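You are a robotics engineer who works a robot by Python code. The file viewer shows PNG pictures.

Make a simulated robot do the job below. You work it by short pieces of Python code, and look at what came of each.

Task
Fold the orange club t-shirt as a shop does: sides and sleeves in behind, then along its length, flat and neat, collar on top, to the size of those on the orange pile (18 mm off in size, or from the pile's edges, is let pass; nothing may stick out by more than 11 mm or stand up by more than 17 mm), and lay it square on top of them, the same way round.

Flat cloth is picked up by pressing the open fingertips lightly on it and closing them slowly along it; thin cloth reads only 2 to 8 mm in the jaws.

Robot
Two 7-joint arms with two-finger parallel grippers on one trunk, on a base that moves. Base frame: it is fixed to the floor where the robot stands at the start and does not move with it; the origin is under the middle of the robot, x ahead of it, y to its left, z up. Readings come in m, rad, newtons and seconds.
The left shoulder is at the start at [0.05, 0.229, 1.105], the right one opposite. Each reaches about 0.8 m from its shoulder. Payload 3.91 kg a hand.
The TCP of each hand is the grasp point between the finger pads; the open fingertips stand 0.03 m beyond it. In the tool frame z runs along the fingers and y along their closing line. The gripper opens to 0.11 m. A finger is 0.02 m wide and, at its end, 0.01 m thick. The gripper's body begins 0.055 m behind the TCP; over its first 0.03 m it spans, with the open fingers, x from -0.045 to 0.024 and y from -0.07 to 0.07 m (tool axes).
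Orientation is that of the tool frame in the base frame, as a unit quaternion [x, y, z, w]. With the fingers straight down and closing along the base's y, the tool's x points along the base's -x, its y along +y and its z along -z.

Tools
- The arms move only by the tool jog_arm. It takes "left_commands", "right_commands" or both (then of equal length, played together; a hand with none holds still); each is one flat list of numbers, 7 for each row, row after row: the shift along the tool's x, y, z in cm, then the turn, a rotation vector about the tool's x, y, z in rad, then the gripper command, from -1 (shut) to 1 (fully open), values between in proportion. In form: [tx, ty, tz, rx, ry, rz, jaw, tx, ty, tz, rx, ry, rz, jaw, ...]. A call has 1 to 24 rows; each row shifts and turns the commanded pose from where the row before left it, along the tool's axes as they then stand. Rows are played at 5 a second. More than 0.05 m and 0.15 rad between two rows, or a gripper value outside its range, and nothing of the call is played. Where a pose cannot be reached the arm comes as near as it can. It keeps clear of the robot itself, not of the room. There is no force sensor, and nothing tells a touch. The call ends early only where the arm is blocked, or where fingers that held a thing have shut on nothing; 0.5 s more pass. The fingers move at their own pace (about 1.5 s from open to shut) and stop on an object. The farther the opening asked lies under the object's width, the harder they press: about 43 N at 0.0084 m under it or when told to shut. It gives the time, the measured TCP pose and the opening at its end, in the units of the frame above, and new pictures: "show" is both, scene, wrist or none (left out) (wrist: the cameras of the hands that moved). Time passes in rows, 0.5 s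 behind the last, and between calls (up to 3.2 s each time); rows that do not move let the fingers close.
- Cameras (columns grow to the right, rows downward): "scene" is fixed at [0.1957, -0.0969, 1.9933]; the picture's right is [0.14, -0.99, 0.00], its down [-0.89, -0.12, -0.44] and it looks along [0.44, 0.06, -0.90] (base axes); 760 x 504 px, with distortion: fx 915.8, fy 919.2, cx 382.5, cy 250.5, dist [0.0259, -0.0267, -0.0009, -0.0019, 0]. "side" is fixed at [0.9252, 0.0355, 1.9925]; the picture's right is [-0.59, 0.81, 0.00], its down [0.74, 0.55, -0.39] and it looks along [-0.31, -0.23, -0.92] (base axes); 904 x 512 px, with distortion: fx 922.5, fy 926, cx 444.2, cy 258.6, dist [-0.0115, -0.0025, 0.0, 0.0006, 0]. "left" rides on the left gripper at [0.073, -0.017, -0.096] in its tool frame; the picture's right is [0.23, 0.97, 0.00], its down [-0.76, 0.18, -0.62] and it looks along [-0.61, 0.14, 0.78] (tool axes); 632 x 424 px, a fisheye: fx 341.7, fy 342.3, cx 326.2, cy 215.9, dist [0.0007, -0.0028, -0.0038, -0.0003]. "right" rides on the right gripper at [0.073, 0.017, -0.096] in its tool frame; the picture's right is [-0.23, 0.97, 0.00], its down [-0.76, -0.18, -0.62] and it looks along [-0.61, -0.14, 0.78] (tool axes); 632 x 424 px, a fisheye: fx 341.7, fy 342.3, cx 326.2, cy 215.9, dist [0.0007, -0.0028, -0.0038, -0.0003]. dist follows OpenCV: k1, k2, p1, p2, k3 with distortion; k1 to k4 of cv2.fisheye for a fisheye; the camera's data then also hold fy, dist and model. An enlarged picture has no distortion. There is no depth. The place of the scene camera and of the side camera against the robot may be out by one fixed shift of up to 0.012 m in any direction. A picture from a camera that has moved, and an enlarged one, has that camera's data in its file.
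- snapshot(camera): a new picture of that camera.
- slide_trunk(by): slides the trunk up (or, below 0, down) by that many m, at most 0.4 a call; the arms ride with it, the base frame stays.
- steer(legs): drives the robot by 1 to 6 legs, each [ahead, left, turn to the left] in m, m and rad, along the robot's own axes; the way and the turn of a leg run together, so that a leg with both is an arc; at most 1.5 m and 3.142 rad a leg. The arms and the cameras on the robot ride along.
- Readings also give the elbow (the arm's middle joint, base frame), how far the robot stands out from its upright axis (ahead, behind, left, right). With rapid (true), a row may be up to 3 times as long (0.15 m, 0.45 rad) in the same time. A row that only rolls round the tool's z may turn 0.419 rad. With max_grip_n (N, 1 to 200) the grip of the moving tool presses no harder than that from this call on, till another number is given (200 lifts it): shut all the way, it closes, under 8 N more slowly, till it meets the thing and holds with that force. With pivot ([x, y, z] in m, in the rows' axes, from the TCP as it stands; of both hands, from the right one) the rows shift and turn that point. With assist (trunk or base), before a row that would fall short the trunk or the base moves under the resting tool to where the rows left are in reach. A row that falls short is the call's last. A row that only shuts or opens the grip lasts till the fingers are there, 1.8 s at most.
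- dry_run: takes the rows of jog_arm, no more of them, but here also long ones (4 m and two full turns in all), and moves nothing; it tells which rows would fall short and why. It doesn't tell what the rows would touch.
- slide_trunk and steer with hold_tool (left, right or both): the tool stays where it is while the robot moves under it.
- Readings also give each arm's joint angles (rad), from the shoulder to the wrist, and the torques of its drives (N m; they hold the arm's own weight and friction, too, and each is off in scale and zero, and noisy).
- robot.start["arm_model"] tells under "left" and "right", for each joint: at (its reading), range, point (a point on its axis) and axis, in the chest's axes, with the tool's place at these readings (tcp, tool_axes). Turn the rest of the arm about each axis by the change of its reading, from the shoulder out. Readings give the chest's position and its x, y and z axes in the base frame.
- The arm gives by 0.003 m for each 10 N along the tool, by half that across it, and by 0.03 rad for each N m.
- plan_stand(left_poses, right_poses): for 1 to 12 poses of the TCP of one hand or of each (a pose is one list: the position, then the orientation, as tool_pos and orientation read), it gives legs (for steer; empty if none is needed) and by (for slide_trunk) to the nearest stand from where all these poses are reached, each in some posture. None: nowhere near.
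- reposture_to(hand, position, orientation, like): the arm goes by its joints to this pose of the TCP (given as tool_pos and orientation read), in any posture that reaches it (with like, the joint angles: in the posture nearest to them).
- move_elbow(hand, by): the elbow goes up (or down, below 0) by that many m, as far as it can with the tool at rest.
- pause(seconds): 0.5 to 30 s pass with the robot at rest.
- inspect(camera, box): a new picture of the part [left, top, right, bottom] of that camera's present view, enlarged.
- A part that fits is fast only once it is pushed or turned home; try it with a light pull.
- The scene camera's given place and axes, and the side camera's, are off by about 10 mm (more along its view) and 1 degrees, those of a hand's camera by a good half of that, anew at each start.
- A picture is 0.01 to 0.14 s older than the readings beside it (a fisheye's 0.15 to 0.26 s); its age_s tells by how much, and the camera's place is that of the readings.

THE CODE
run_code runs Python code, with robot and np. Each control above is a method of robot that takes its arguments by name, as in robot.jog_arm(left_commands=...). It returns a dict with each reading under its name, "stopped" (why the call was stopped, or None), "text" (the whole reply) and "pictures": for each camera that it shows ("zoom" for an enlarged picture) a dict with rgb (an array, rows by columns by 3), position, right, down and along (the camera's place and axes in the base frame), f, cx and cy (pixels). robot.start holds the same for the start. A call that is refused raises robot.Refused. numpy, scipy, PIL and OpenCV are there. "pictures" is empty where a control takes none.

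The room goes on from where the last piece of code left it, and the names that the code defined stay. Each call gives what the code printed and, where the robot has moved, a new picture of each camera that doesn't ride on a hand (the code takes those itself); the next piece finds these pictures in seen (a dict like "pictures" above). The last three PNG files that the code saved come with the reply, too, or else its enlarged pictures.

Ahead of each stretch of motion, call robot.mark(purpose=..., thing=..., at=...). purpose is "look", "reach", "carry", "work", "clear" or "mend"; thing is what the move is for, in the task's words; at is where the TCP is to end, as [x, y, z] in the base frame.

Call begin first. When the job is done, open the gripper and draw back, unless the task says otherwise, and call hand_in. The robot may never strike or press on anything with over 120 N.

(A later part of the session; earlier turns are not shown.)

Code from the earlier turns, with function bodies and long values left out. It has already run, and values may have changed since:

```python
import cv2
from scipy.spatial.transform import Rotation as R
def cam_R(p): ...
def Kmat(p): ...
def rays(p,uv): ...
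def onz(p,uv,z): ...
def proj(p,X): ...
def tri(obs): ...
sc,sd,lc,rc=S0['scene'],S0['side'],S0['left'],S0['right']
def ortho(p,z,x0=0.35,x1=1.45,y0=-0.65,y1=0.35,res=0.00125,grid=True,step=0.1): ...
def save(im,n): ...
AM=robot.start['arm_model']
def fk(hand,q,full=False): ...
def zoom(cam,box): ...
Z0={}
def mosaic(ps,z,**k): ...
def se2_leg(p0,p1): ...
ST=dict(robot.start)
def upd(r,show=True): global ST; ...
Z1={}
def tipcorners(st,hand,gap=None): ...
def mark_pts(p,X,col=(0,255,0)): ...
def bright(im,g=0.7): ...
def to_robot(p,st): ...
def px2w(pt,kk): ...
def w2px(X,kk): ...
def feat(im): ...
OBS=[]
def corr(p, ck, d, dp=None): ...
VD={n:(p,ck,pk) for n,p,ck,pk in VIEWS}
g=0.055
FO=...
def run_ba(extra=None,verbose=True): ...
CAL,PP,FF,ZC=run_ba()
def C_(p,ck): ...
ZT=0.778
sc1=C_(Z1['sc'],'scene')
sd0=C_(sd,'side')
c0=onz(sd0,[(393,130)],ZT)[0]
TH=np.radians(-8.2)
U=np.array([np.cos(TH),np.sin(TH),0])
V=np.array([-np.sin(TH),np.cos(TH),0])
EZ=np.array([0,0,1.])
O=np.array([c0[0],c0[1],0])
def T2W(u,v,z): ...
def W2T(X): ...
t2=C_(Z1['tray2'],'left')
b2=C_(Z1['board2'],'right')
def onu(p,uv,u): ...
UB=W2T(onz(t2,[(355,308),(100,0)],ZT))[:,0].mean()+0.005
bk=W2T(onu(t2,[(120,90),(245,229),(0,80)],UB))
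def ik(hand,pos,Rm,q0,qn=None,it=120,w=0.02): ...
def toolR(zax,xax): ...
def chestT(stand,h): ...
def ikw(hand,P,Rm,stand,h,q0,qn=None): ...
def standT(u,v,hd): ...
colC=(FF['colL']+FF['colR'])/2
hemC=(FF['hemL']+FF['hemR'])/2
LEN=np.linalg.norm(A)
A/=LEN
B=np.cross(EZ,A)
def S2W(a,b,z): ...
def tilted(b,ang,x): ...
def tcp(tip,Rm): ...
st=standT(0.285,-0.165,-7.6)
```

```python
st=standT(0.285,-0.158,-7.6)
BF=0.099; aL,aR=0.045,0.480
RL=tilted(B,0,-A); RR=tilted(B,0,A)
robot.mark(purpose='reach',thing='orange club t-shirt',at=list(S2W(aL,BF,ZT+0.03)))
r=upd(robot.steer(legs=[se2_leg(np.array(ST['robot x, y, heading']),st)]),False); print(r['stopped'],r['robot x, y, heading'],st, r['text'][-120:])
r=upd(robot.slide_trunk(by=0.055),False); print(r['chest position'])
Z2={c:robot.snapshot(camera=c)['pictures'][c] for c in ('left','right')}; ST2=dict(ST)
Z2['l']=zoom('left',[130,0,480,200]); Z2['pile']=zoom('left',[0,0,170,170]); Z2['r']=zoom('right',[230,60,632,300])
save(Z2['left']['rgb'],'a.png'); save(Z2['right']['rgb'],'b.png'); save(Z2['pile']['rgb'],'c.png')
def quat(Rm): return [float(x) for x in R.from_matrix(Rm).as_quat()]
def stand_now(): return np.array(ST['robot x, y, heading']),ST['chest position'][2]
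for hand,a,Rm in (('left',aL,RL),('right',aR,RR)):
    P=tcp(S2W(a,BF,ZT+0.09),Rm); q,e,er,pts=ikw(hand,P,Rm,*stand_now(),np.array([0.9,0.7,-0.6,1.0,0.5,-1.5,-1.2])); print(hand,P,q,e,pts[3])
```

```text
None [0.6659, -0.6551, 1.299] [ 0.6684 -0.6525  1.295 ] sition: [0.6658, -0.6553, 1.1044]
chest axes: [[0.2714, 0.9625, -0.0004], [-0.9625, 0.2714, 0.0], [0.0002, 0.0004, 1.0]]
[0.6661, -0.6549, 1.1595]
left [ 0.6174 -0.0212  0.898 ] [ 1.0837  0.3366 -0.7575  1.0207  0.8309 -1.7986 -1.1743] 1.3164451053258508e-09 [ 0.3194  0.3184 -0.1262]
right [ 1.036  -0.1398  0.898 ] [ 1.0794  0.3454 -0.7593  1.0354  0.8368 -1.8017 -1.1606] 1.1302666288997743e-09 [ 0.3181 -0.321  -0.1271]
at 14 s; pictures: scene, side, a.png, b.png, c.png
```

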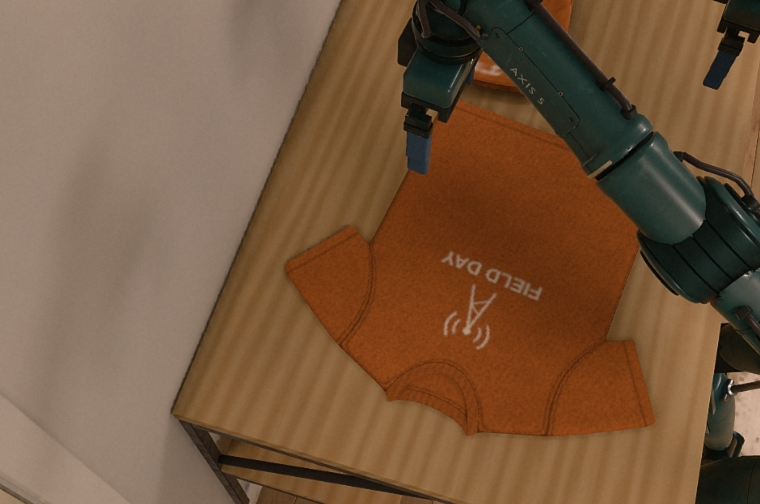

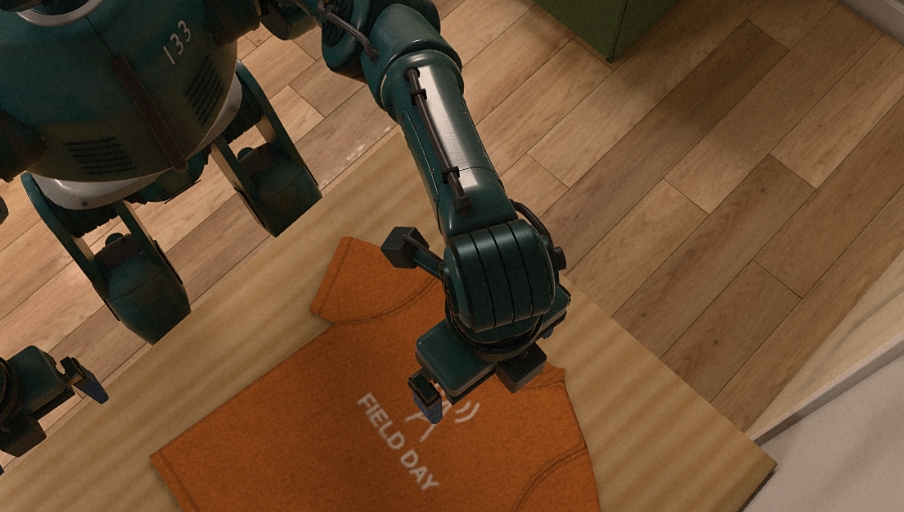

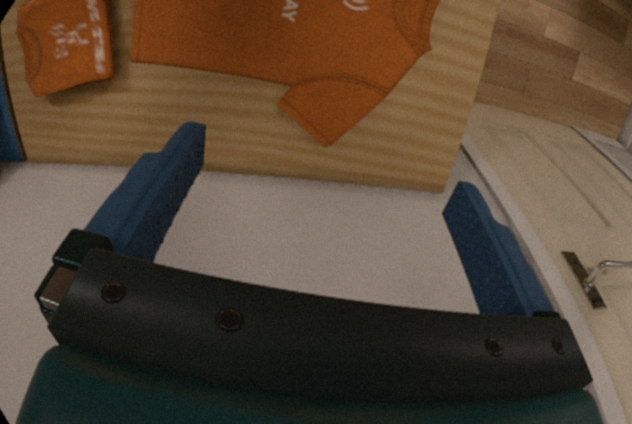

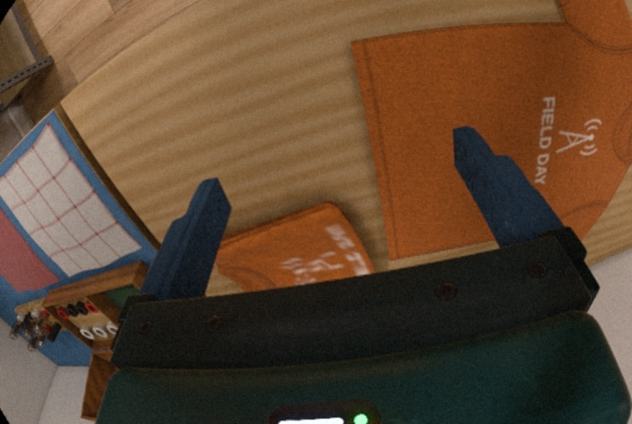

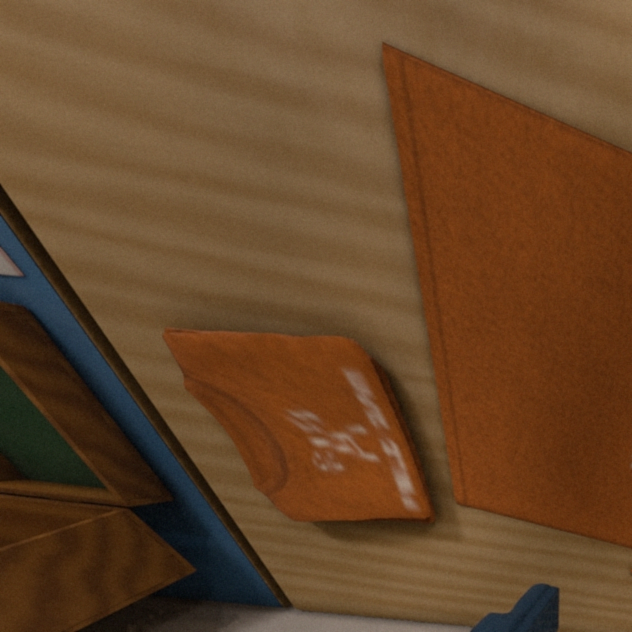

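```python
Z2['rp']=zoom('right',[200,170,420,300]); Z2['r2']=zoom('right',[330,0,632,270]); Z2['rcase']=zoom('right',[0,200,200,420]); Z2['lp']=zoom('left',[5,0,145,110])
Z2['sc_f']=zoom('scene',[360,110,490,196]); Z2['sc_f2']=zoom('scene',[630,20,760,106]); Z2['sd_f']=zoom('side',[360,350,510,435]); Z2['sd_f2']=zoom('side',[0,340,150,425])
def add_view(name,p,ck,pk,thr=0.93,s=14,skip=()):
    VD[name]=(p,ck,pk); q=C_(p,ck); refq=C_(Z0['sc_all'],'scene'); out=[]
    for k in FF:
        if k in skip: continue
        X=FF[k]; h=22; kk=dict(x0=X[0]-0.04,x1=X[0]+0.04,y0=X[1]-0.04,y1=X[1]+0.04,res=0.001)
        uv0=proj(q,[X[0],X[1],ZC])[0]
        if not(10<uv0[0]<p['rgb'].shape[1]-10 and 10<uv0[1]<p['rgb'].shape[0]-10): continue
        ruv=[o[2] for o in OBS if o[0]=='sc' and o[1]==k][0]; Xr=onz(refq,ruv,ZC)[0]; kr=dict(x0=Xr[0]-0.04,x1=Xr[0]+0.04,y0=Xr[1]-0.04,y1=Xr[1]+0.04,res=0.001)
        T=feat(ortho(refq,ZC,grid=False,**kr))[40-h:41+h,40-h:41+h]; W=feat(ortho(q,ZC,grid=False,**kk))[40-h-s:41+h+s,40-h-s:41+h+s]
        m=cv2.matchTemplate(W,T,cv2.TM_CCOEFF_NORMED); _,mx,_,(j,i)=cv2.minMaxLoc(m)
        if mx>thr and 0<i<2*s and 0<j<2*s:
            dj=0.5*(m[i,j-1]-m[i,j+1])/(m[i,j-1]-2*m[i,j]+m[i,j+1]); di=0.5*(m[i-1,j]-m[i+1,j])/(m[i-1,j]-2*m[i,j]+m[i+1,j])
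            Xw=px2w([40+j+dj-s,40+i+di-s],kk)[0]; OBS.append((name,k,proj(q,[*Xw,ZC])[0])); out.append('%s(%.1f,%.1f|%.2f)'%(k,-(i+di-s),-(j+dj-s),mx))
    print(name,' '.join(out))
add_view('l2',Z2['l'],'left','l2'); add_view('l2p',Z2['pile'],'left','l2'); add_view('r2',Z2['r2'],'right','r2')
CAL,PP,FF,ZC=run_ba()
colC=(FF['colL']+FF['colR'])/2; hemC=(FF['hemL']+FF['hemR'])/2; colC[2]=hemC[2]=0
A=(hemC-colC); LEN=np.linalg.norm(A); A/=LEN; B=np.cross(EZ,A); print(LEN,colC,hemC)
RL=tilted(B,0,-A); RR=tilted(B,0,A)
for hand,a,Rm in (('left',aL,RL),('right',aR,RR)):
    P=tcp(S2W(a,BF,ZT+0.09),Rm); q,e,er,pts=ikw(hand,P,Rm,*stand_now(),np.array([0.9,0.7,-0.6,1.0,0.5,-1.5,-1.2]))
    robot.mark(purpose='reach',thing='orange club t-shirt',at=list(tcp(S2W(a,BF,ZT),Rm)))
    try:
        r=upd(robot.reposture_to(hand=hand,position=list(P),orientation=quat(Rm),like=list(q)),False); print(hand,r['stopped'],P,r[hand+'_tool_pos'],r[hand+'_joint angles'])
    except robot.Refused as ex: print('refused',ex); break
Z3={c:robot.snapshot(camera=c)['pictures'][c] for c in ('left','right')}; ST3=dict(ST)
save(Z3['left']['rgb'],'a.png'); save(Z3['right']['rgb'],'b.png'); print(r['text'])
```

```text
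l2 hemL(3.8,-0.3|0.99) pitL(1.9,-0.5|0.99) slvLb(2.2,-0.2|1.00) slvLt(1.3,-0.4|0.99) colL(1.1,-1.1|1.00) colR(0.7,-1.1|1.00) ant(1.0,-0.9|1.00) Y(1.6,-0.7|0.99) D(1.5,-1.0|0.99) shL(1.1,-1.0|1.00)
l2p hemL(3.8,-0.8|0.99) hemR(3.7,-2.4|0.94)
r2 hemL(1.2,-9.8|0.98) hemR(1.4,-5.9|0.98) pitR(6.2,-7.0|0.99) colL(7.1,-11.1|0.99) colR(7.4,-8.5|0.99) slvRb(6.1,-4.5|0.99) ant(4.2,-7.0|0.99) F(3.9,-6.3|0.99) D(3.7,-7.0|0.99) shR(7.0,0.0|0.98) shL(8.1,-11.1|0.99)
cost 86.10789934315616 270 cloth z 0.7801775617886745 +- 0.0021307170766824302
scene [-0.0012 -0.0042 -0.0122 -0.004   0.0001  0.0033]
side [-0.0088 -0.0084 -0.0009 -0.0032 -0.0048  0.0213]
left [ 0.0089  0.0107 -0.002  -0.0045  0.0004  0.0043]
right [-0.0031  0.0052  0.0059 -0.005   0.0005 -0.0075]
l0 [-0.0014 -0.0027 -0.0036  0.0032  0.0044 -0.0021]
l1 [-0.0004 -0.0001 -0.0014 -0.0039  0.0004 -0.0015]
l2 [-0.0001 -0.0012 -0.0022  0.0012  0.0012 -0.0013]
r0 [ 0.0027  0.0003  0.001   0.002  -0.0008  0.0005]
r1 [-0.0002  0.0012  0.0031  0.0035  0.0006 -0.0008]
r2 [0.0001 0.0028 0.0052 0.0007 0.0002 0.0005]
0.49860676939064225 [ 0.5469 -0.1045  0.    ] [ 1.0265 -0.2409  0.    ]
left None [ 0.6173 -0.0216  0.898 ] [0.617, -0.0206, 0.8977] [1.08, 0.335, -0.744, 1.019, 0.82, -1.803, -1.182]
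right None [ 1.0357 -0.1406  0.898 ] [1.0353, -0.1401, 0.8986] [1.073, 0.337, -0.747, 1.037, 0.822, -1.801, -1.161]
clock: 23.6
left_tool_pos: [0.6174, -0.0208, 0.8982]
left_orientation: [0.138, 0.99, 0.0, 0.0]
left_finger_gap: 0.1099
left_joint angles: [1.08, 0.335, -0.745, 1.018, 0.822, -1.801, -1.182]
left_joint torques: [16.88, -1.49, 3.1, 2.53, 0.01, -0.38, -0.34]
left_elbow: [0.4459, -0.2621, 1.033]
right_tool_pos: [1.0353, -0.1401, 0.8986]
right_orientation: [0.99, -0.14, 0.0, -0.003]
right_finger_gap: 0.1099
right_joint angles: [1.073, 0.337, -0.747, 1.037, 0.822, -1.801, -1.161]
right_joint torques: [15.34, 0.46, 3.93, 4.35, -0.07, 0.0, 0.07]
right_elbow: [1.0591, -0.435, 1.0319]
trunk travel left (down, up): [-0.38, 0.123]
robot x, y, heading: [0.6661, -0.6546, 1.299]
stands out: [0.67, 0.3, 0.39, 0.39]
chest position: [0.666, -0.6551, 1.1602]
chest axes: [[0.2714, 0.9625, 0.0001], [-0.9625, 0.2714, 0.0], [0.0, -0.0002, 1.0]]
at 24 s; pictures: scene, side, a.png, b.png
```

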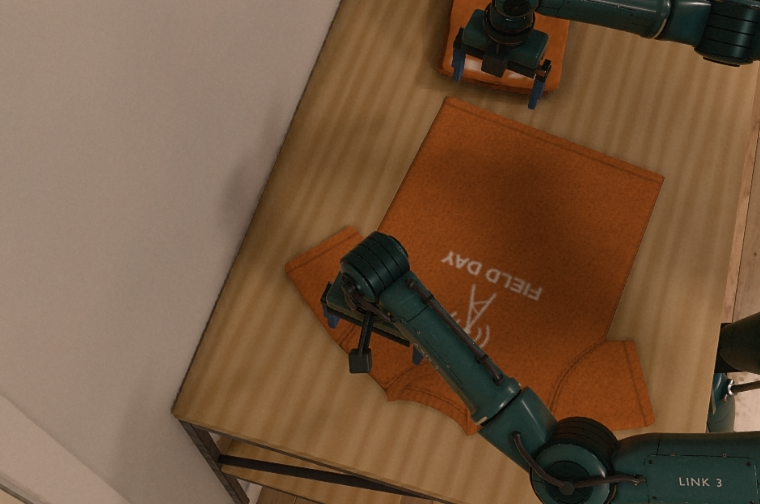

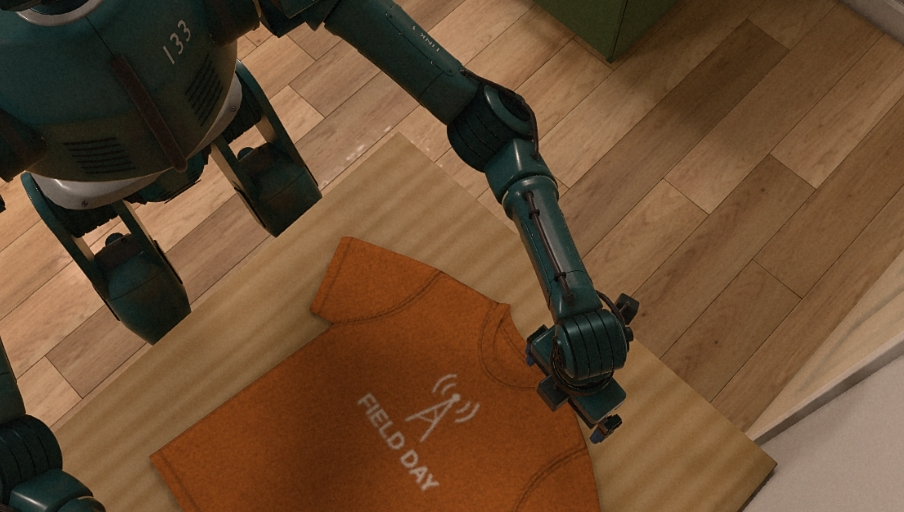

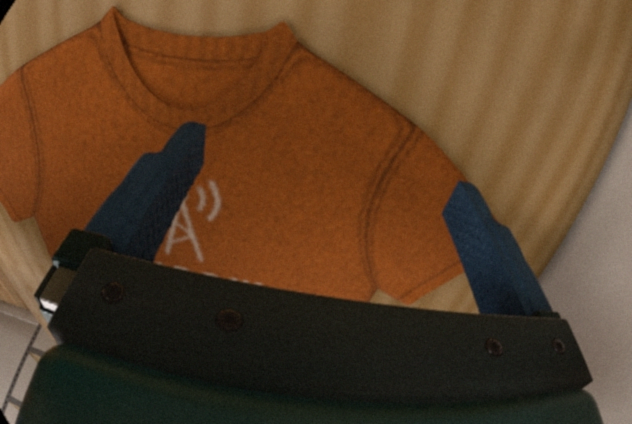

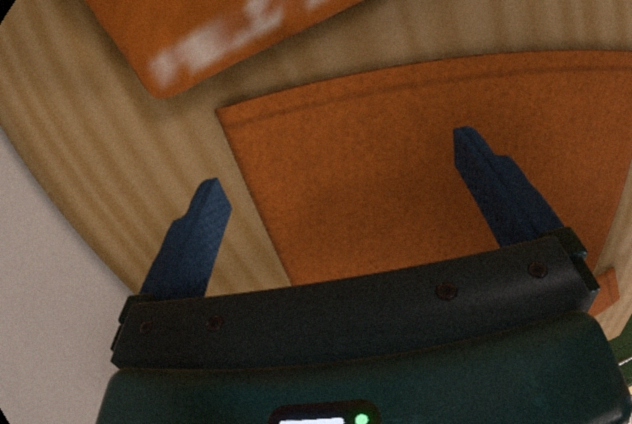

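```python
Z3['l']=zoom('left',[90,0,430,260]); Z3['l2']=zoom('left',[330,100,520,310]); Z3['r']=zoom('right',[150,20,500,260]); Z3['r2']=zoom('right',[480,0,632,200])
Z3['sc_f']=zoom('scene',[435,35,565,121]); Z3['sc_f2']=zoom('scene',[305,290,435,376])
add_view('l3',Z3['l'],'left','l3',thr=0.9); add_view('l3b',Z3['left'],'left','l3',thr=0.95); add_view('r3',Z3['r'],'right','r3',thr=0.9,s=17)
save(bright(zoom('right',[200,60,330,190])['rgb']),'a.png'); save(bright(zoom('left',[230,0,400,170])['rgb']),'b.png')
save(bright(np.vstack([mark_pts(C_(Z3['sc_f'],'scene'),tipcorners(ST3,'right')),mark_pts(C_(Z3['sc_f2'],'scene'),tipcorners(ST3,'left'))])),'c.png')
```

```text
l3 pitL(2.4,2.3|0.90) slvLb(9.3,5.6|0.93) colL(2.8,2.6|0.99) colR(2.5,2.3|0.96) shL(-2.2,-2.6|0.99)
l3b pitR(1.4,3.4|0.98) slvRb(2.8,-2.5|0.97) shR(2.1,-0.2|0.99) shL(2.9,3.1|1.00)
r3 hemL(-4.6,-0.7|0.99)
at 24 s; pictures: a.png, b.png, c.png
```

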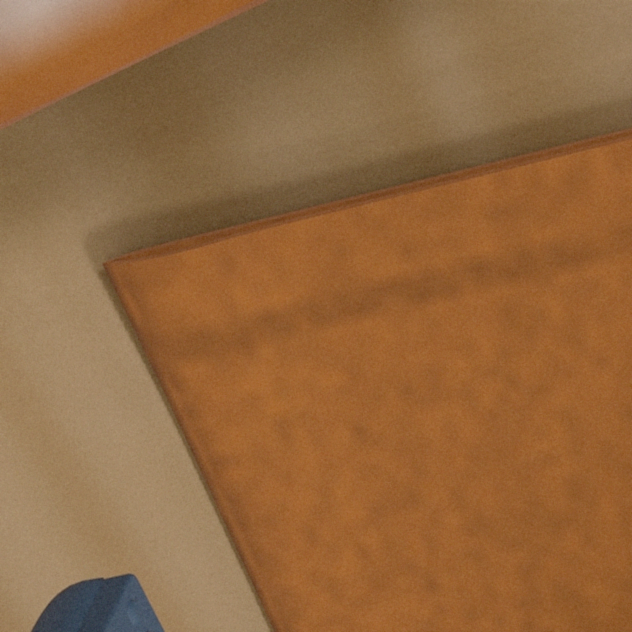

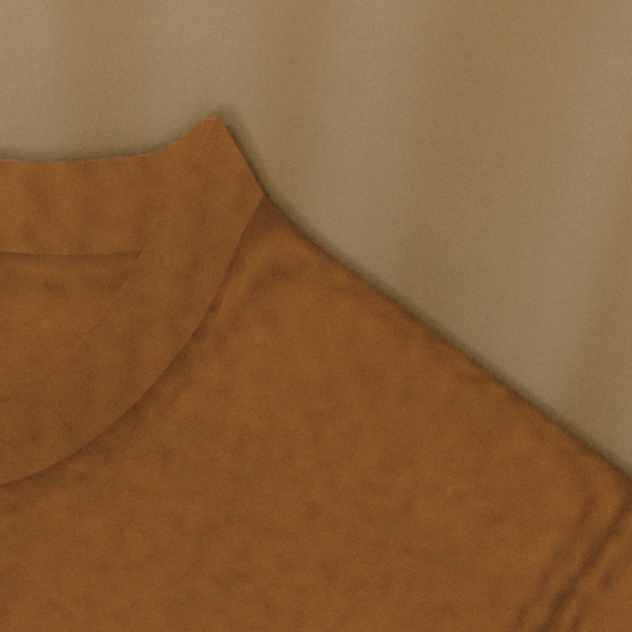

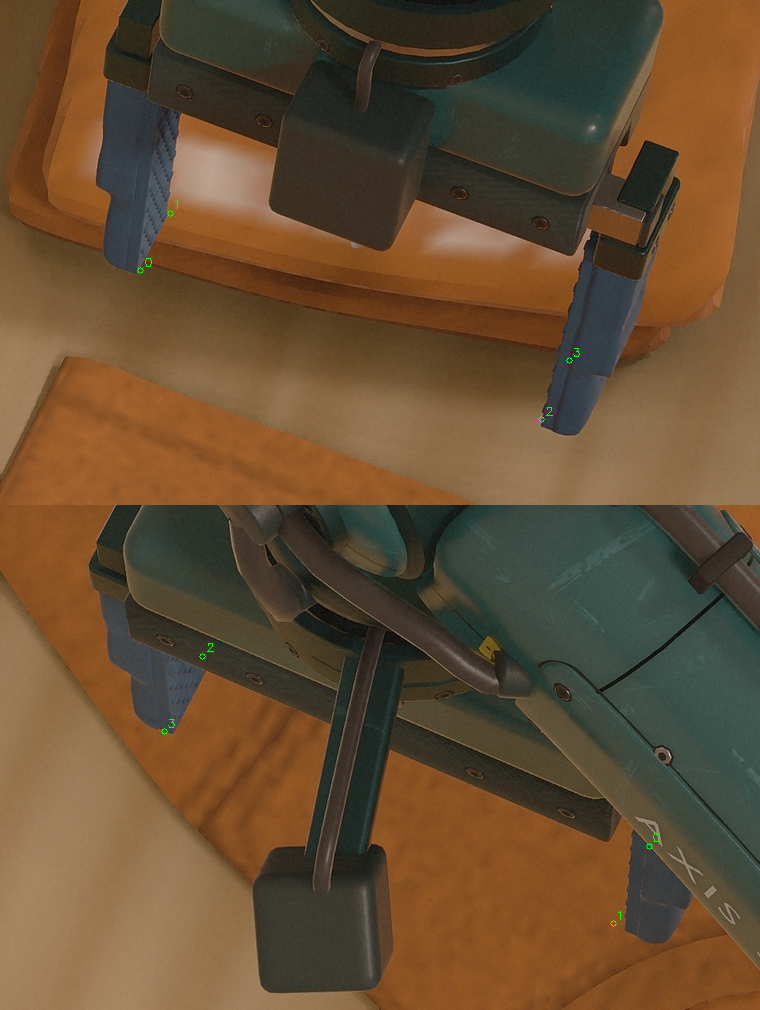

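```python
OBS=[o for o in OBS if not(o[0]=='l3' and o[1] in('slvLb','shL','pitL')) and not(o[0]=='r2' and o[1]=='shR') and not(o[0]=='l3b' and o[1] in('slvRb',))]
FO+=[(Z3['sc_f'],'scene',ST3,'right','r3',(-0.009,-g,0.03),(139,273),0.7),(Z3['sc_f'],'scene',ST3,'right','r3',(-0.009,g,0.03),(541,428),0.7),
(Z3['sc_f2'],'scene',ST3,'left','l3',(0.009,g,0.03),(174,733-505),0.7),(Z3['sc_f2'],'scene',ST3,'left','l3',(0.009,-g,0.03),(625,930-505),0.7)]
CAL,PP,FF,ZC=run_ba()
colC=(FF['colL']+FF['colR'])/2; hemC=(FF['hemL']+FF['hemR'])/2; colC[2]=hemC[2]=0
A=(hemC-colC); LEN=np.linalg.norm(A); A/=LEN; B=np.cross(EZ,A); print(LEN,colC,hemC)
from scipy.spatial.transform import Slerp
CMD={h:(np.array(ST[h+'_tool_pos']),R.from_quat(ST[h+'_orientation']).as_matrix()) for h in('left','right')}
JAW={'left':0.11,'right':0.11}
def jawcmd(w): return float(np.clip(w/0.11*2-1,-1,1))
def rows_from(P0,R0,path):
    out=[]
    for P,Rm,w in path:
        out+=[*(R0.T@(P-P0)*100),*R.from_matrix(R0.T@Rm).as_rotvec(),jawcmd(w)]; P0,R0=P,Rm
    return [float(x) for x in out]
def play(paths,dry=False,quiet=False,**kw):
    args={h+'_commands':rows_from(*CMD[h],p) for h,p in paths.items()}
    if dry:
        r=robot.dry_run(**args); print(r['text']); return r
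    r=upd(robot.jog_arm(**args,**kw),False)
    for h,p in paths.items():
        CMD[h]=(p[-1][0].copy(),p[-1][1].copy()); JAW[h]=p[-1][2]
        e=np.array(r[h+'_tool_pos'])-CMD[h][0]; er=R.from_matrix(R.from_quat(r[h+'_orientation']).as_matrix()@CMD[h][1].T).as_rotvec()
        if not quiet: print(h,'pos',r[h+'_tool_pos'],'err mm',np.round(e*1e3,1),'rot',np.round(er,3),'gap',r[h+'_finger_gap'],'tq',r[h+'_joint torques'])
    extra=[l for l in r['text'].split('\n') if not l.startswith(('clock','left_','right_','trunk travel','robot x','stands out','chest'))]
    if r['stopped'] or extra: print('STOP',r['stopped'],extra)
    return r
def ease(n): t=np.arange(1,n+1)/n; return t*t*(3-2*t)
def line(h,P1,R1,w1,n,start=None,tt=None):
    P0,R0,w0=start if start is not None else (*CMD[h],JAW[h]); s=Slerp([0,1],R.from_matrix([R0,R1]))
    return [(P0+(P1-P0)*t,s(min(t,1)).as_matrix(),w0+(w1-w0)*t) for t in (ease(n) if tt is None else tt)]
RL=tilted(B,0,-A); RR=tilted(B,0,A)
GL=S2W(aL,BF,0)-PP['l3'][:3]*[1,1,0]; GR=S2W(LEN-0.018,BF,0)-PP['r3'][:3]*[1,1,0]; print(GL,GR)
robot.mark(purpose='reach',thing='orange club t-shirt',at=list(GL+EZ*(ZT+0.03)))
r=play({'left':line('left',GL+EZ*(ZC+0.03+0.016),RL,0.042,6),'right':line('right',GR+EZ*(ZC+0.03+0.016),RR,0.042,6)},show='wrist')
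Z4=dict(r['pictures']); ST4=dict(ST)
Z4['l']=zoom('left',[200,40,460,300]); Z4['r']=zoom('right',[190,40,450,300])
save(bright(np.hstack([Z4['l']['rgb'],Z4['r']['rgb']])),'a.png')
```

```text
cost 60.62736395904581 300 cloth z 0.7822353207867512 +- 0.0016211470663529078
scene [-0.001  -0.0037 -0.0138 -0.0045 -0.0003  0.0049]
side [-0.0074 -0.0088 -0.0012 -0.0031 -0.0032  0.0223]
left [ 0.01    0.0109 -0.0027 -0.0046  0.0005  0.0042]
right [-0.0051  0.0039  0.0054 -0.0048  0.0002 -0.0077]
l0 [-0.0006 -0.0031 -0.0028  0.0031  0.0041 -0.0022]
l1 [ 0.0002  0.0003 -0.0007 -0.0032  0.0009 -0.0013]
l2 [ 0.     -0.0008 -0.0022  0.0013  0.0013 -0.0015]
l3 [-0.001  -0.0027  0.0003 -0.0016  0.0028  0.0005]
r0 [ 0.0035  0.0002  0.0016  0.0025 -0.0016  0.0012]
r1 [-0.0003  0.0021  0.0041  0.0043  0.0013 -0.    ]
r2 [-0.0016  0.0036  0.0049  0.0021  0.0004  0.0004]
r3 [ 0.0005  0.0007 -0.0026  0.0049 -0.0045 -0.0028]
0.4966723105763046 [ 0.5478 -0.1048  0.    ] [ 1.0255 -0.2405  0.    ]
[ 0.6191 -0.0192  0.    ] [ 1.0347 -0.1411  0.    ]
left pos [0.6191, -0.0193, 0.8273] err mm [-0.  -0.1 -0.9] rot [-0.006  0.001 -0.   ] gap 0.0418 tq [16.34, -1.79, 2.38, 3.41, -0.06, -0.37, -0.34]
right pos [1.0356, -0.1417, 0.8274] err mm [ 0.9 -0.6 -0.8] rot [-0.004 -0.001  0.004] gap 0.0418 tq [16.04, 0.4, 3.61, 4.05, 0.03, 0.08, -0.01]
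STOP None ["left joints allow a turn about the tool's z of: [1.745, -4.712]", "right joints allow a turn about the tool's z of: [4.712, -1.92]"]
at 25 s; pictures: scene, side, a.png
```

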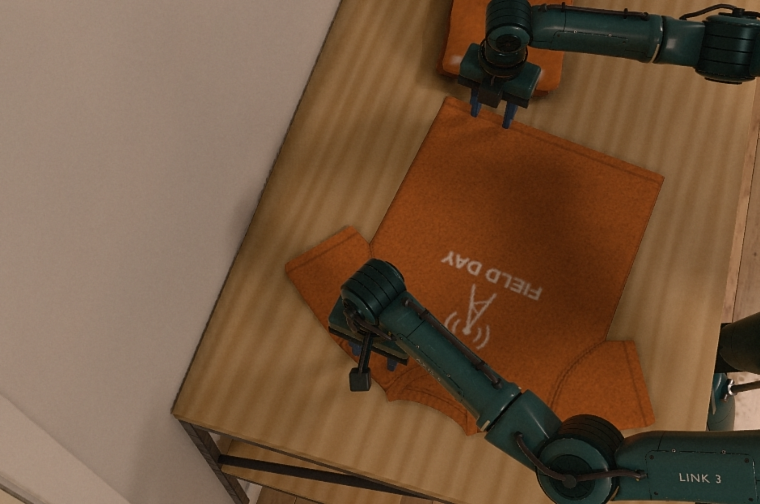

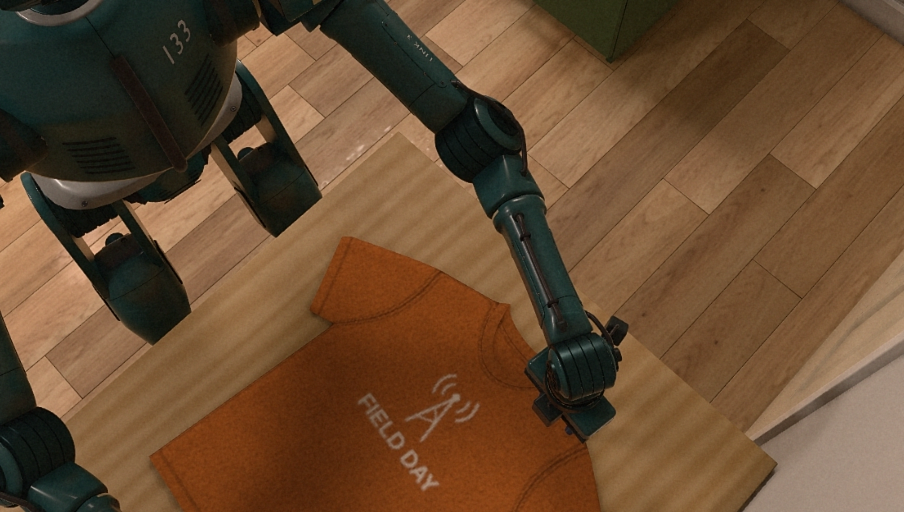

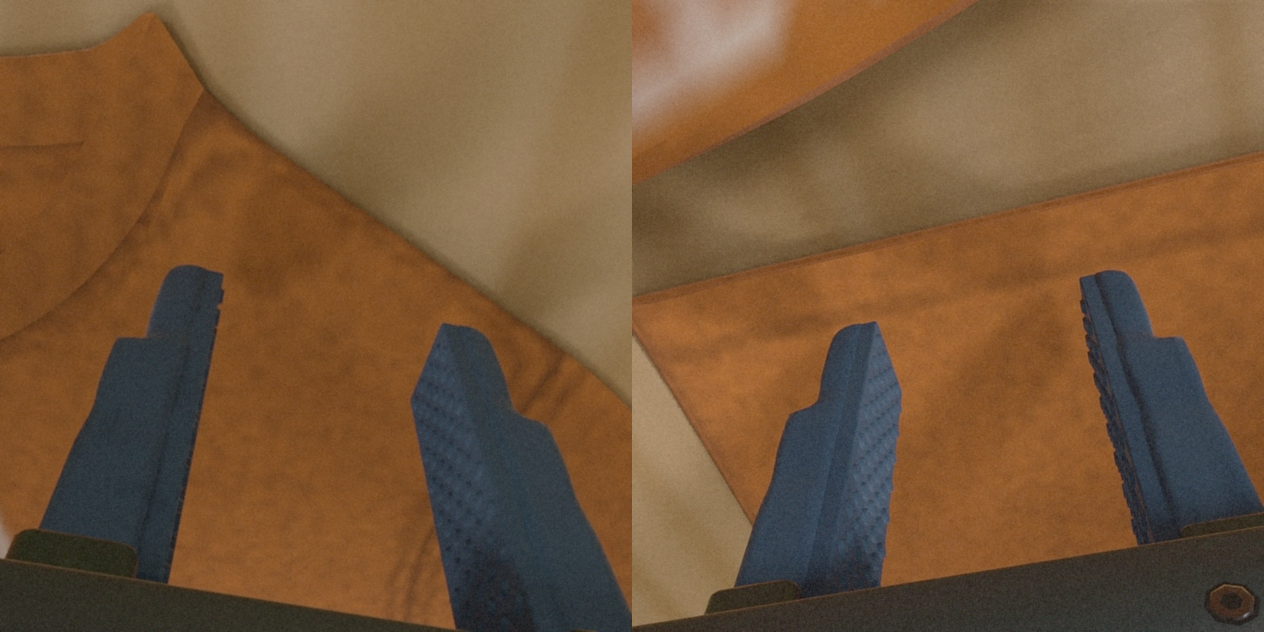

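```python
def hp(im):
    g=im.astype(np.float32).sum(2); return cv2.GaussianBlur(g,(0,0),1.2)-cv2.GaussianBlur(g,(0,0),6)
def zscan(pa,pb,X,half=0.012,zs=np.arange(0.772,0.794,0.002),res=0.0004,s=12,f=hp):
    for z in zs:
        kk=dict(x0=X[0]-half-s*res,x1=X[0]+half+s*res,y0=X[1]-half-s*res,y1=X[1]+half+s*res,res=res)
        a=f(ortho(pa,z,grid=False,**kk)); b=f(ortho(pb,z,grid=False,**kk))
        m=cv2.matchTemplate(b,a[s:-s,s:-s],cv2.TM_CCOEFF_NORMED); _,mx,_,(j,i)=cv2.minMaxLoc(m)
        print('z %.3f  dx %.1f dy %.1f  ncc %.2f'%(z,-(i-s)*res*1e3,-(j-s)*res*1e3,mx),end=' | ')
    print()
la,lb=C_(Z3['l'],'left'),C_(Z4['l'],'left'); ra,rb=C_(Z3['r'],'right'),C_(Z4['r'],'right')
zscan(la,lb,S2W(0.02,0.075,0)); zscan(la,lb,S2W(0.06,0.10,0)); zscan(ra,rb,S2W(LEN-0.008,0.11,0)); zscan(ra,rb,S2W(LEN-0.04,0.10,0))
def closeup(p,X,z,half=0.06,res=0.0002):
    return ortho(p,z,x0=X[0]-half,x1=X[0]+half,y0=X[1]-half,y1=X[1]+half,res=res,step=0.02)
save(bright(np.hstack([closeup(lb,GL,0.782),closeup(rb,GR,0.782)])),'a.png')
```

```text
z 0.772  dx 0.0 dy -0.4  ncc 0.94 | z 0.774  dx 0.0 dy -0.4  ncc 0.94 | z 0.776  dx 0.0 dy 0.0  ncc 0.95 | z 0.778  dx -0.4 dy 0.0  ncc 0.94 | z 0.780  dx -0.4 dy 0.0  ncc 0.95 | z 0.782  dx -0.4 dy 0.0  ncc 0.94 | z 0.784  dx -0.8 dy 0.4  ncc 0.94 | z 0.786  dx -0.8 dy 0.4  ncc 0.95 | z 0.788  dx -0.8 dy 0.4  ncc 0.95 | z 0.790  dx -1.2 dy 0.4  ncc 0.94 | z 0.792  dx -1.2 dy 0.8  ncc 0.95 | z 0.794  dx -1.2 dy 0.8  ncc 0.94 | 
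z 0.772  dx 1.2 dy -0.4  ncc 0.66 | z 0.774  dx 0.8 dy -0.4  ncc 0.65 | z 0.776  dx 0.4 dy -0.4  ncc 0.65 | z 0.778  dx 0.0 dy -0.4  ncc 0.66 | z 0.780  dx -0.4 dy -0.4  ncc 0.68 | z 0.782  dx -0.8 dy 0.0  ncc 0.67 | z 0.784  dx -1.2 dy 0.0  ncc 0.67 | z 0.786  dx -1.6 dy 0.0  ncc 0.68 | z 0.788  dx -2.0 dy 0.0  ncc 0.67 | z 0.790  dx -2.4 dy 0.0  ncc 0.66 | z 0.792  dx -2.8 dy 0.0  ncc 0.66 | z 0.794  dx -3.2 dy 0.0  ncc 0.69 | 
z 0.772  dx 2.0 dy 1.6  ncc 0.78 | z 0.774  dx 2.0 dy 1.2  ncc 0.79 | z 0.776  dx 2.4 dy 1.2  ncc 0.79 | z 0.778  dx 2.4 dy 0.8  ncc 0.80 | z 0.780  dx 2.8 dy 0.8  ncc 0.80 | z 0.782  dx 2.8 dy 0.4  ncc 0.80 | z 0.784  dx 3.2 dy 0.4  ncc 0.80 | z 0.786  dx 3.2 dy -0.4  ncc 0.80 | z 0.788  dx 3.6 dy -0.4  ncc 0.78 | z 0.790  dx 3.6 dy -0.8  ncc 0.75 | z 0.792  dx 4.0 dy -0.8  ncc 0.70 | z 0.794  dx 4.0 dy -1.6  ncc 0.66 | 
z 0.772  dx 1.6 dy 1.2  ncc 0.58 | z 0.774  dx 2.0 dy 0.8  ncc 0.59 | z 0.776  dx 2.4 dy 0.8  ncc 0.60 | z 0.778  dx 2.4 dy 0.4  ncc 0.62 | z 0.780  dx 2.8 dy 0.4  ncc 0.61 | z 0.782  dx 3.2 dy 0.0  ncc 0.60 | z 0.784  dx 3.6 dy 0.0  ncc 0.59 | z 0.786  dx 4.0 dy -0.4  ncc 0.56 | z 0.788  dx 4.4 dy -0.4  ncc 0.53 | z 0.790  dx 4.8 dy -0.8  ncc 0.50 | z 0.792  dx 4.8 dy -0.8  ncc 0.48 | z 0.794  dx 4.8 dy -0.8  ncc 0.41 | 
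Traceback (most recent call last):
  File "code21", line 14, in <module>
    save(bright(np.hstack([closeup(lb,GL,0.782),closeup(rb,GR,0.782)])),'a.png')
                ~~~~~~~~~^^^^^^^^^^^^^^^^^^^^^^^^^^^^^^^^^^^^^^^^^^^^^
ValueError: all the input array dimensions except for the concatenation axis must match exactly, but along dimension 0, the array at index 0 has size 600 and the array at index 1 has size 601
at 25 s; pictures: none, as the robot has not moved
```

```python
def tipz(h): return ST[h+'_tool_pos'][2]-0.03
def Fz_est(h,tq0):
    q=np.array(ST[h+'_joint angles']); p,Ro,pts,ax=fk(h,q,True); J=np.cross(ax,p+0.03*Ro[:,2]-pts)[:4]
    d=-(np.array(ST[h+'_joint torques'])-tq0)[:4]; return float(J[:,2]@d/(J[:,2]@J[:,2]))
G={'left':GL,'right':GR}; RG={'left':RL,'right':RR}
r=play({h:line(h,G[h]+EZ*(0.03+0.787),RG[h],0.042,2) for h in G})
TQ0={h:np.array(ST[h+'_joint torques']) for h in G}; zc={h:0.787 for h in G}; act=list(G)
for k in range(6):
    for h in act: zc[h]-=0.003
    r=play({h:line(h,G[h]+EZ*(0.03+zc[h]),RG[h],0.042,1) for h in act},quiet=True)
    for h in list(act):
        F=Fz_est(h,TQ0[h]); print(h,'cmd %.4f meas %.4f F %.1f'%(zc[h],tipz(h),F),ST[h+'_joint torques'])
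        if F>3.0: act.remove(h)
    if not act: break
Z5={'l':zoom('left',[200,40,460,300]),'r':zoom('right',[190,40,450,300])}
save(bright(np.hstack([Z5['l']['rgb'],Z5['r']['rgb']])),'a.png')
```

```text
left pos [0.6193, -0.0193, 0.8164] err mm [ 0.2 -0.1 -0.6] rot [-0.006  0.001  0.002] gap 0.0418 tq [16.82, -1.53, 2.03, 3.26, -0.06, -0.41, -0.33]
right pos [1.0352, -0.1416, 0.8168] err mm [ 0.5 -0.5 -0.2] rot [-0.004  0.001  0.004] gap 0.0418 tq [15.4, 1.05, 3.49, 4.19, -0.01, 0.01, 0.03]
STOP None ["left joints allow a turn about the tool's z of: [1.745, -4.712]", "right joints allow a turn about the tool's z of: [4.712, -1.92]"]
STOP None ["left joints allow a turn about the tool's z of: [1.745, -4.712]", "right joints allow a turn about the tool's z of: [4.712, -1.745]"]
left cmd 0.7840 meas 0.7850 F 3.5 [14.96, -1.94, 1.4, 2.39, -0.07, -0.12, -0.34]
right cmd 0.7840 meas 0.7839 F 0.2 [15.18, 0.6, 3.57, 4.25, 0.0, -0.01, 0.04]
STOP None ["right joints allow a turn about the tool's z of: [4.712, -1.745]"]
right cmd 0.7810 meas 0.7821 F 2.7 [14.05, 0.26, 3.08, 3.28, 0.01, 0.02, -0.02]
STOP None ["right joints allow a turn about the tool's z of: [4.712, -1.745]"]
right cmd 0.7780 meas 0.7817 F 5.6 [12.56, 0.11, 2.35, 2.54, 0.02, 0.27, -0.02]
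at 28 s; pictures: scene, side, a.png
```

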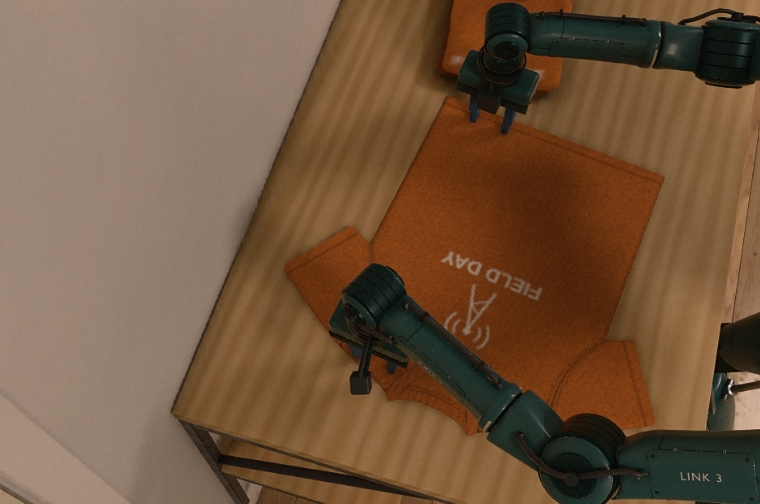

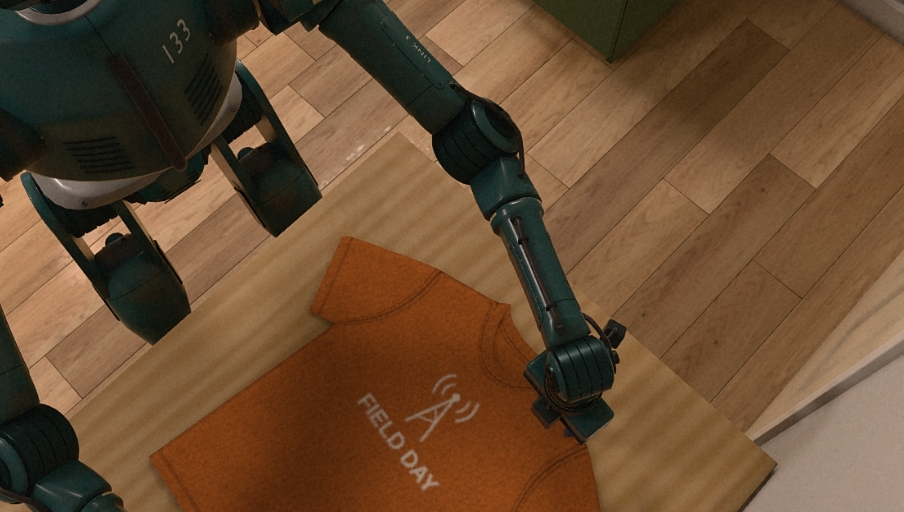

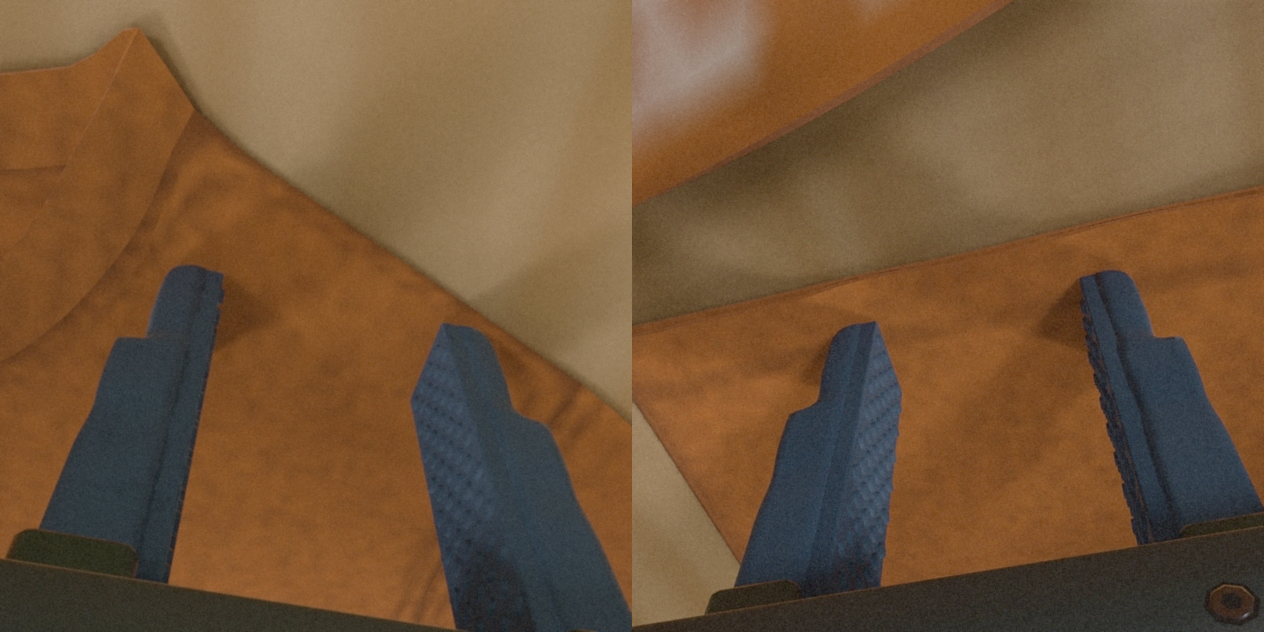

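```python
_old=play
def play(paths,dry=False,quiet=False,**kw):
    args={h+'_commands':rows_from(*CMD[h],p) for h,p in paths.items()}
    if dry:
        r=robot.dry_run(**args); print(r['text']); return r
    r=upd(robot.jog_arm(**args,**kw),False)
    for h,p in paths.items():
        CMD[h]=(p[-1][0].copy(),p[-1][1].copy()); JAW[h]=p[-1][2]
        e=np.array(r[h+'_tool_pos'])-CMD[h][0]; er=R.from_matrix(R.from_quat(r[h+'_orientation']).as_matrix()@CMD[h][1].T).as_rotvec()
        if not quiet: print(h,'pos',r[h+'_tool_pos'],'err mm',np.round(e*1e3,1),'rot',np.round(er,3),'gap',r[h+'_finger_gap'],'tq',r[h+'_joint torques'])
    extra=[l for l in r['text'].split('\n') if not l.startswith(('clock','left_','right_','trunk travel','robot x','stands out','chest','left joints allow','right joints allow'))]
    if r['stopped'] or extra: print('STOP',r['stopped'],extra)
    return r
ZTOUCH={'left':0.785,'right':0.782}
robot.mark(purpose='work',thing='orange club t-shirt',at=list(GL+EZ*0.813))
ws=list(np.linspace(0.042,0,9)[1:])+[0,0]
r=play({h:[(G[h]+EZ*(0.03+ZTOUCH[h]-0.003),RG[h],w) for w in ws] for h in G})
def both(boxl=[200,40,460,300],boxr=[190,40,450,300],name='a.png'):
    z={'l':zoom('left',boxl),'r':zoom('right',boxr)}; save(bright(np.hstack([z['l']['rgb'],z['r']['rgb']])),name); return z
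Z6=both()
```

```text
left pos [0.6198, -0.0195, 0.8151] err mm [ 0.7 -0.3  3.1] rot [ 0.001 -0.004 -0.006] gap 0.003 tq [13.62, -0.85, 1.19, 1.92, -0.17, -0.38, -0.31]
right pos [1.0347, -0.1413, 0.812] err mm [-0.  -0.2  3. ] rot [0.    0.002 0.002] gap 0.0032 tq [12.69, 0.88, 2.56, 3.27, 0.02, 0.03, 0.01]
at 32 s; pictures: scene, side, a.png
```

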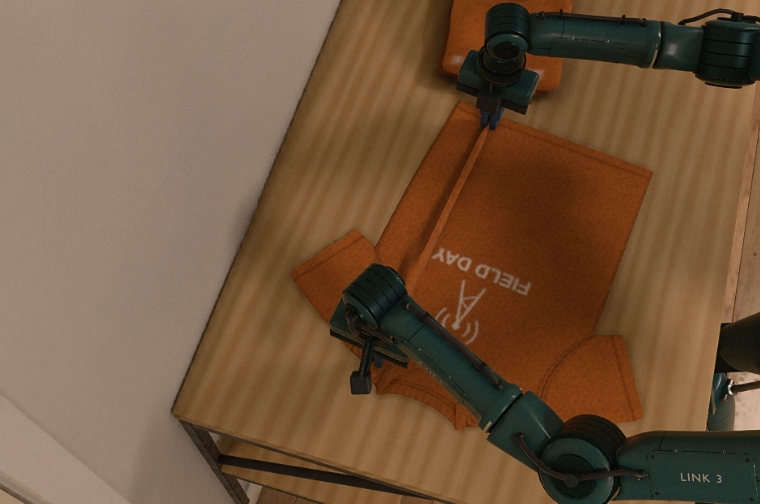

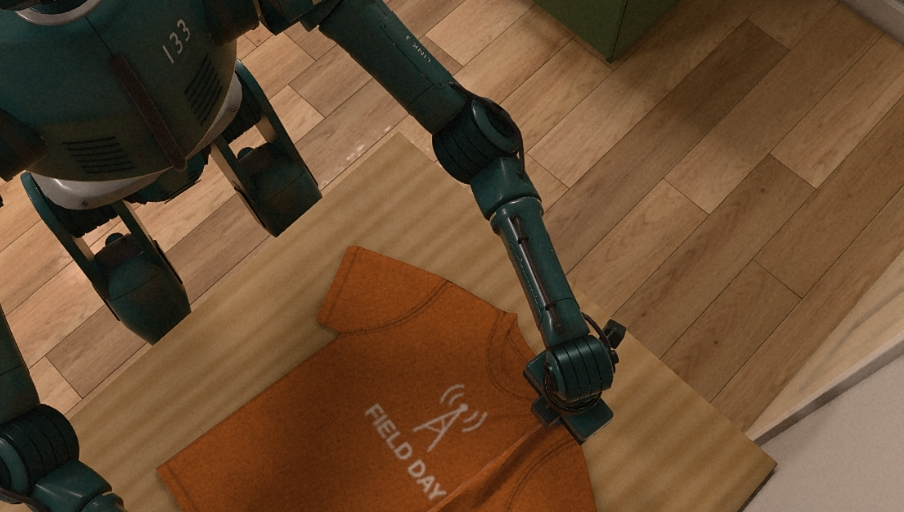

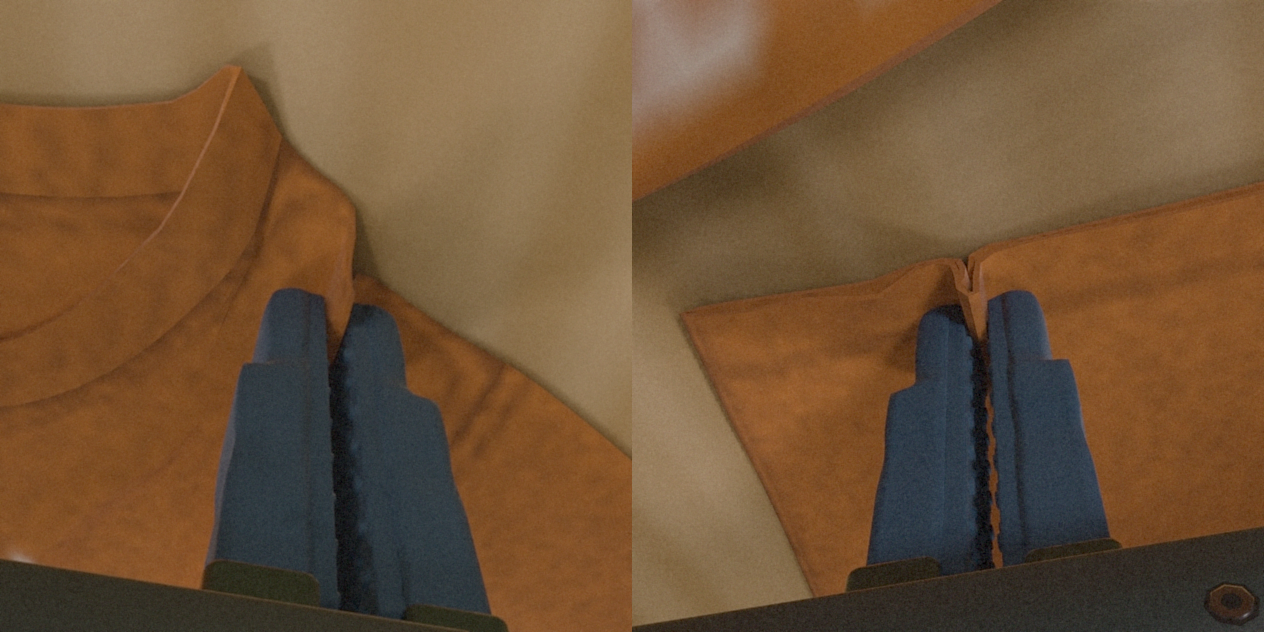

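```python
D1=np.linalg.norm((GR-GL)[:2]); print(D1)
def bar(mid,ang,tilt,h):
    # pose of hand h holding a line through mid (tip level) at heading ang, fingers tilted away from the robot
    a=np.array([np.cos(ang),np.sin(ang),0]); b=np.cross(EZ,a); sg=-1 if h=='left' else 1
    Rm=tilted(b,tilt,sg*a); return tcp(mid+sg*a*D1/2+EZ*(ZTOUCH[h]-0.7835),Rm),Rm
m0=(GL+GR)/2+EZ*0.7835; a0=np.arctan2(*(GR-GL)[[1,0]]); a0=np.arctan2(A[1],A[0])
uM=0.062+D1/2
def liftpath(vtop,tilt,n=16,H=0.378):
    m1=T2W(uM,vtop,0.7835+H); out={'left':[],'right':[]}
    for t in ease(n):
        s=np.clip((t-0.05)/0.85,0,1); s=s*s*(3-2*s)
        m=m0+(m1-m0)*np.array([s,s,t])
        for h in out: out[h].append((*bar(m,a0+(TH-a0)*s,tilt*t,h),0))
    return out
def laypath(vtop,vend,t0,t1,n=22,H=0.378,zend=0.012):
    out={'left':[],'right':[]}
    for t in ease(n):
        m=T2W(uM,vtop+(vend-vtop)*t,0.7835+zend+(H-zend)*(1-t))
        for h in out: out[h].append((*bar(m,TH,t0+(t1-t0)*t,h),0))
    return out
for vtop,tl,vend,t1 in ((0.525,38,0.15,20),(0.525,35,0.14,15),(0.525,35,0.15,30)):
    lp=liftpath(vtop,tl,n=8); ly=laypath(vtop,vend,tl,t1,n=14)
    print('---',vtop,tl,vend,t1); play({h:lp[h]+ly[h] for h in lp},dry=True)
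```

```text
0.43312058655954966
--- 0.525 38 0.15 20
left hand would fall short: row 19, 20, 21, 22 (row 19: joint 4 at its end (1 is at the shoulder); short by 0.008 m and 0.0 rad; the last pose is in reach with the trunk moved by 0.05 m; with assist the robot looks for a place from which the rows are in reach)
--- 0.525 35 0.14 15
left hand would fall short: row 20, 21, 22 (row 20: joint 4 at its end (1 is at the shoulder); short by 0.012 m and 0.0 rad; the last pose is in reach with the trunk moved by 0.05 m; with assist the robot looks for a place from which the rows are in reach)
--- 0.525 35 0.15 30
left hand would fall short: row 18, 19, 20, 21, 22 (row 18: joint 4 at its end (1 is at the shoulder); short by 0.025 m and 0.0 rad; the last pose is in reach with the trunk moved by 0.05 m; with assist the robot looks for a place from which the rows are in reach)
at 35 s; pictures: scene, side
```

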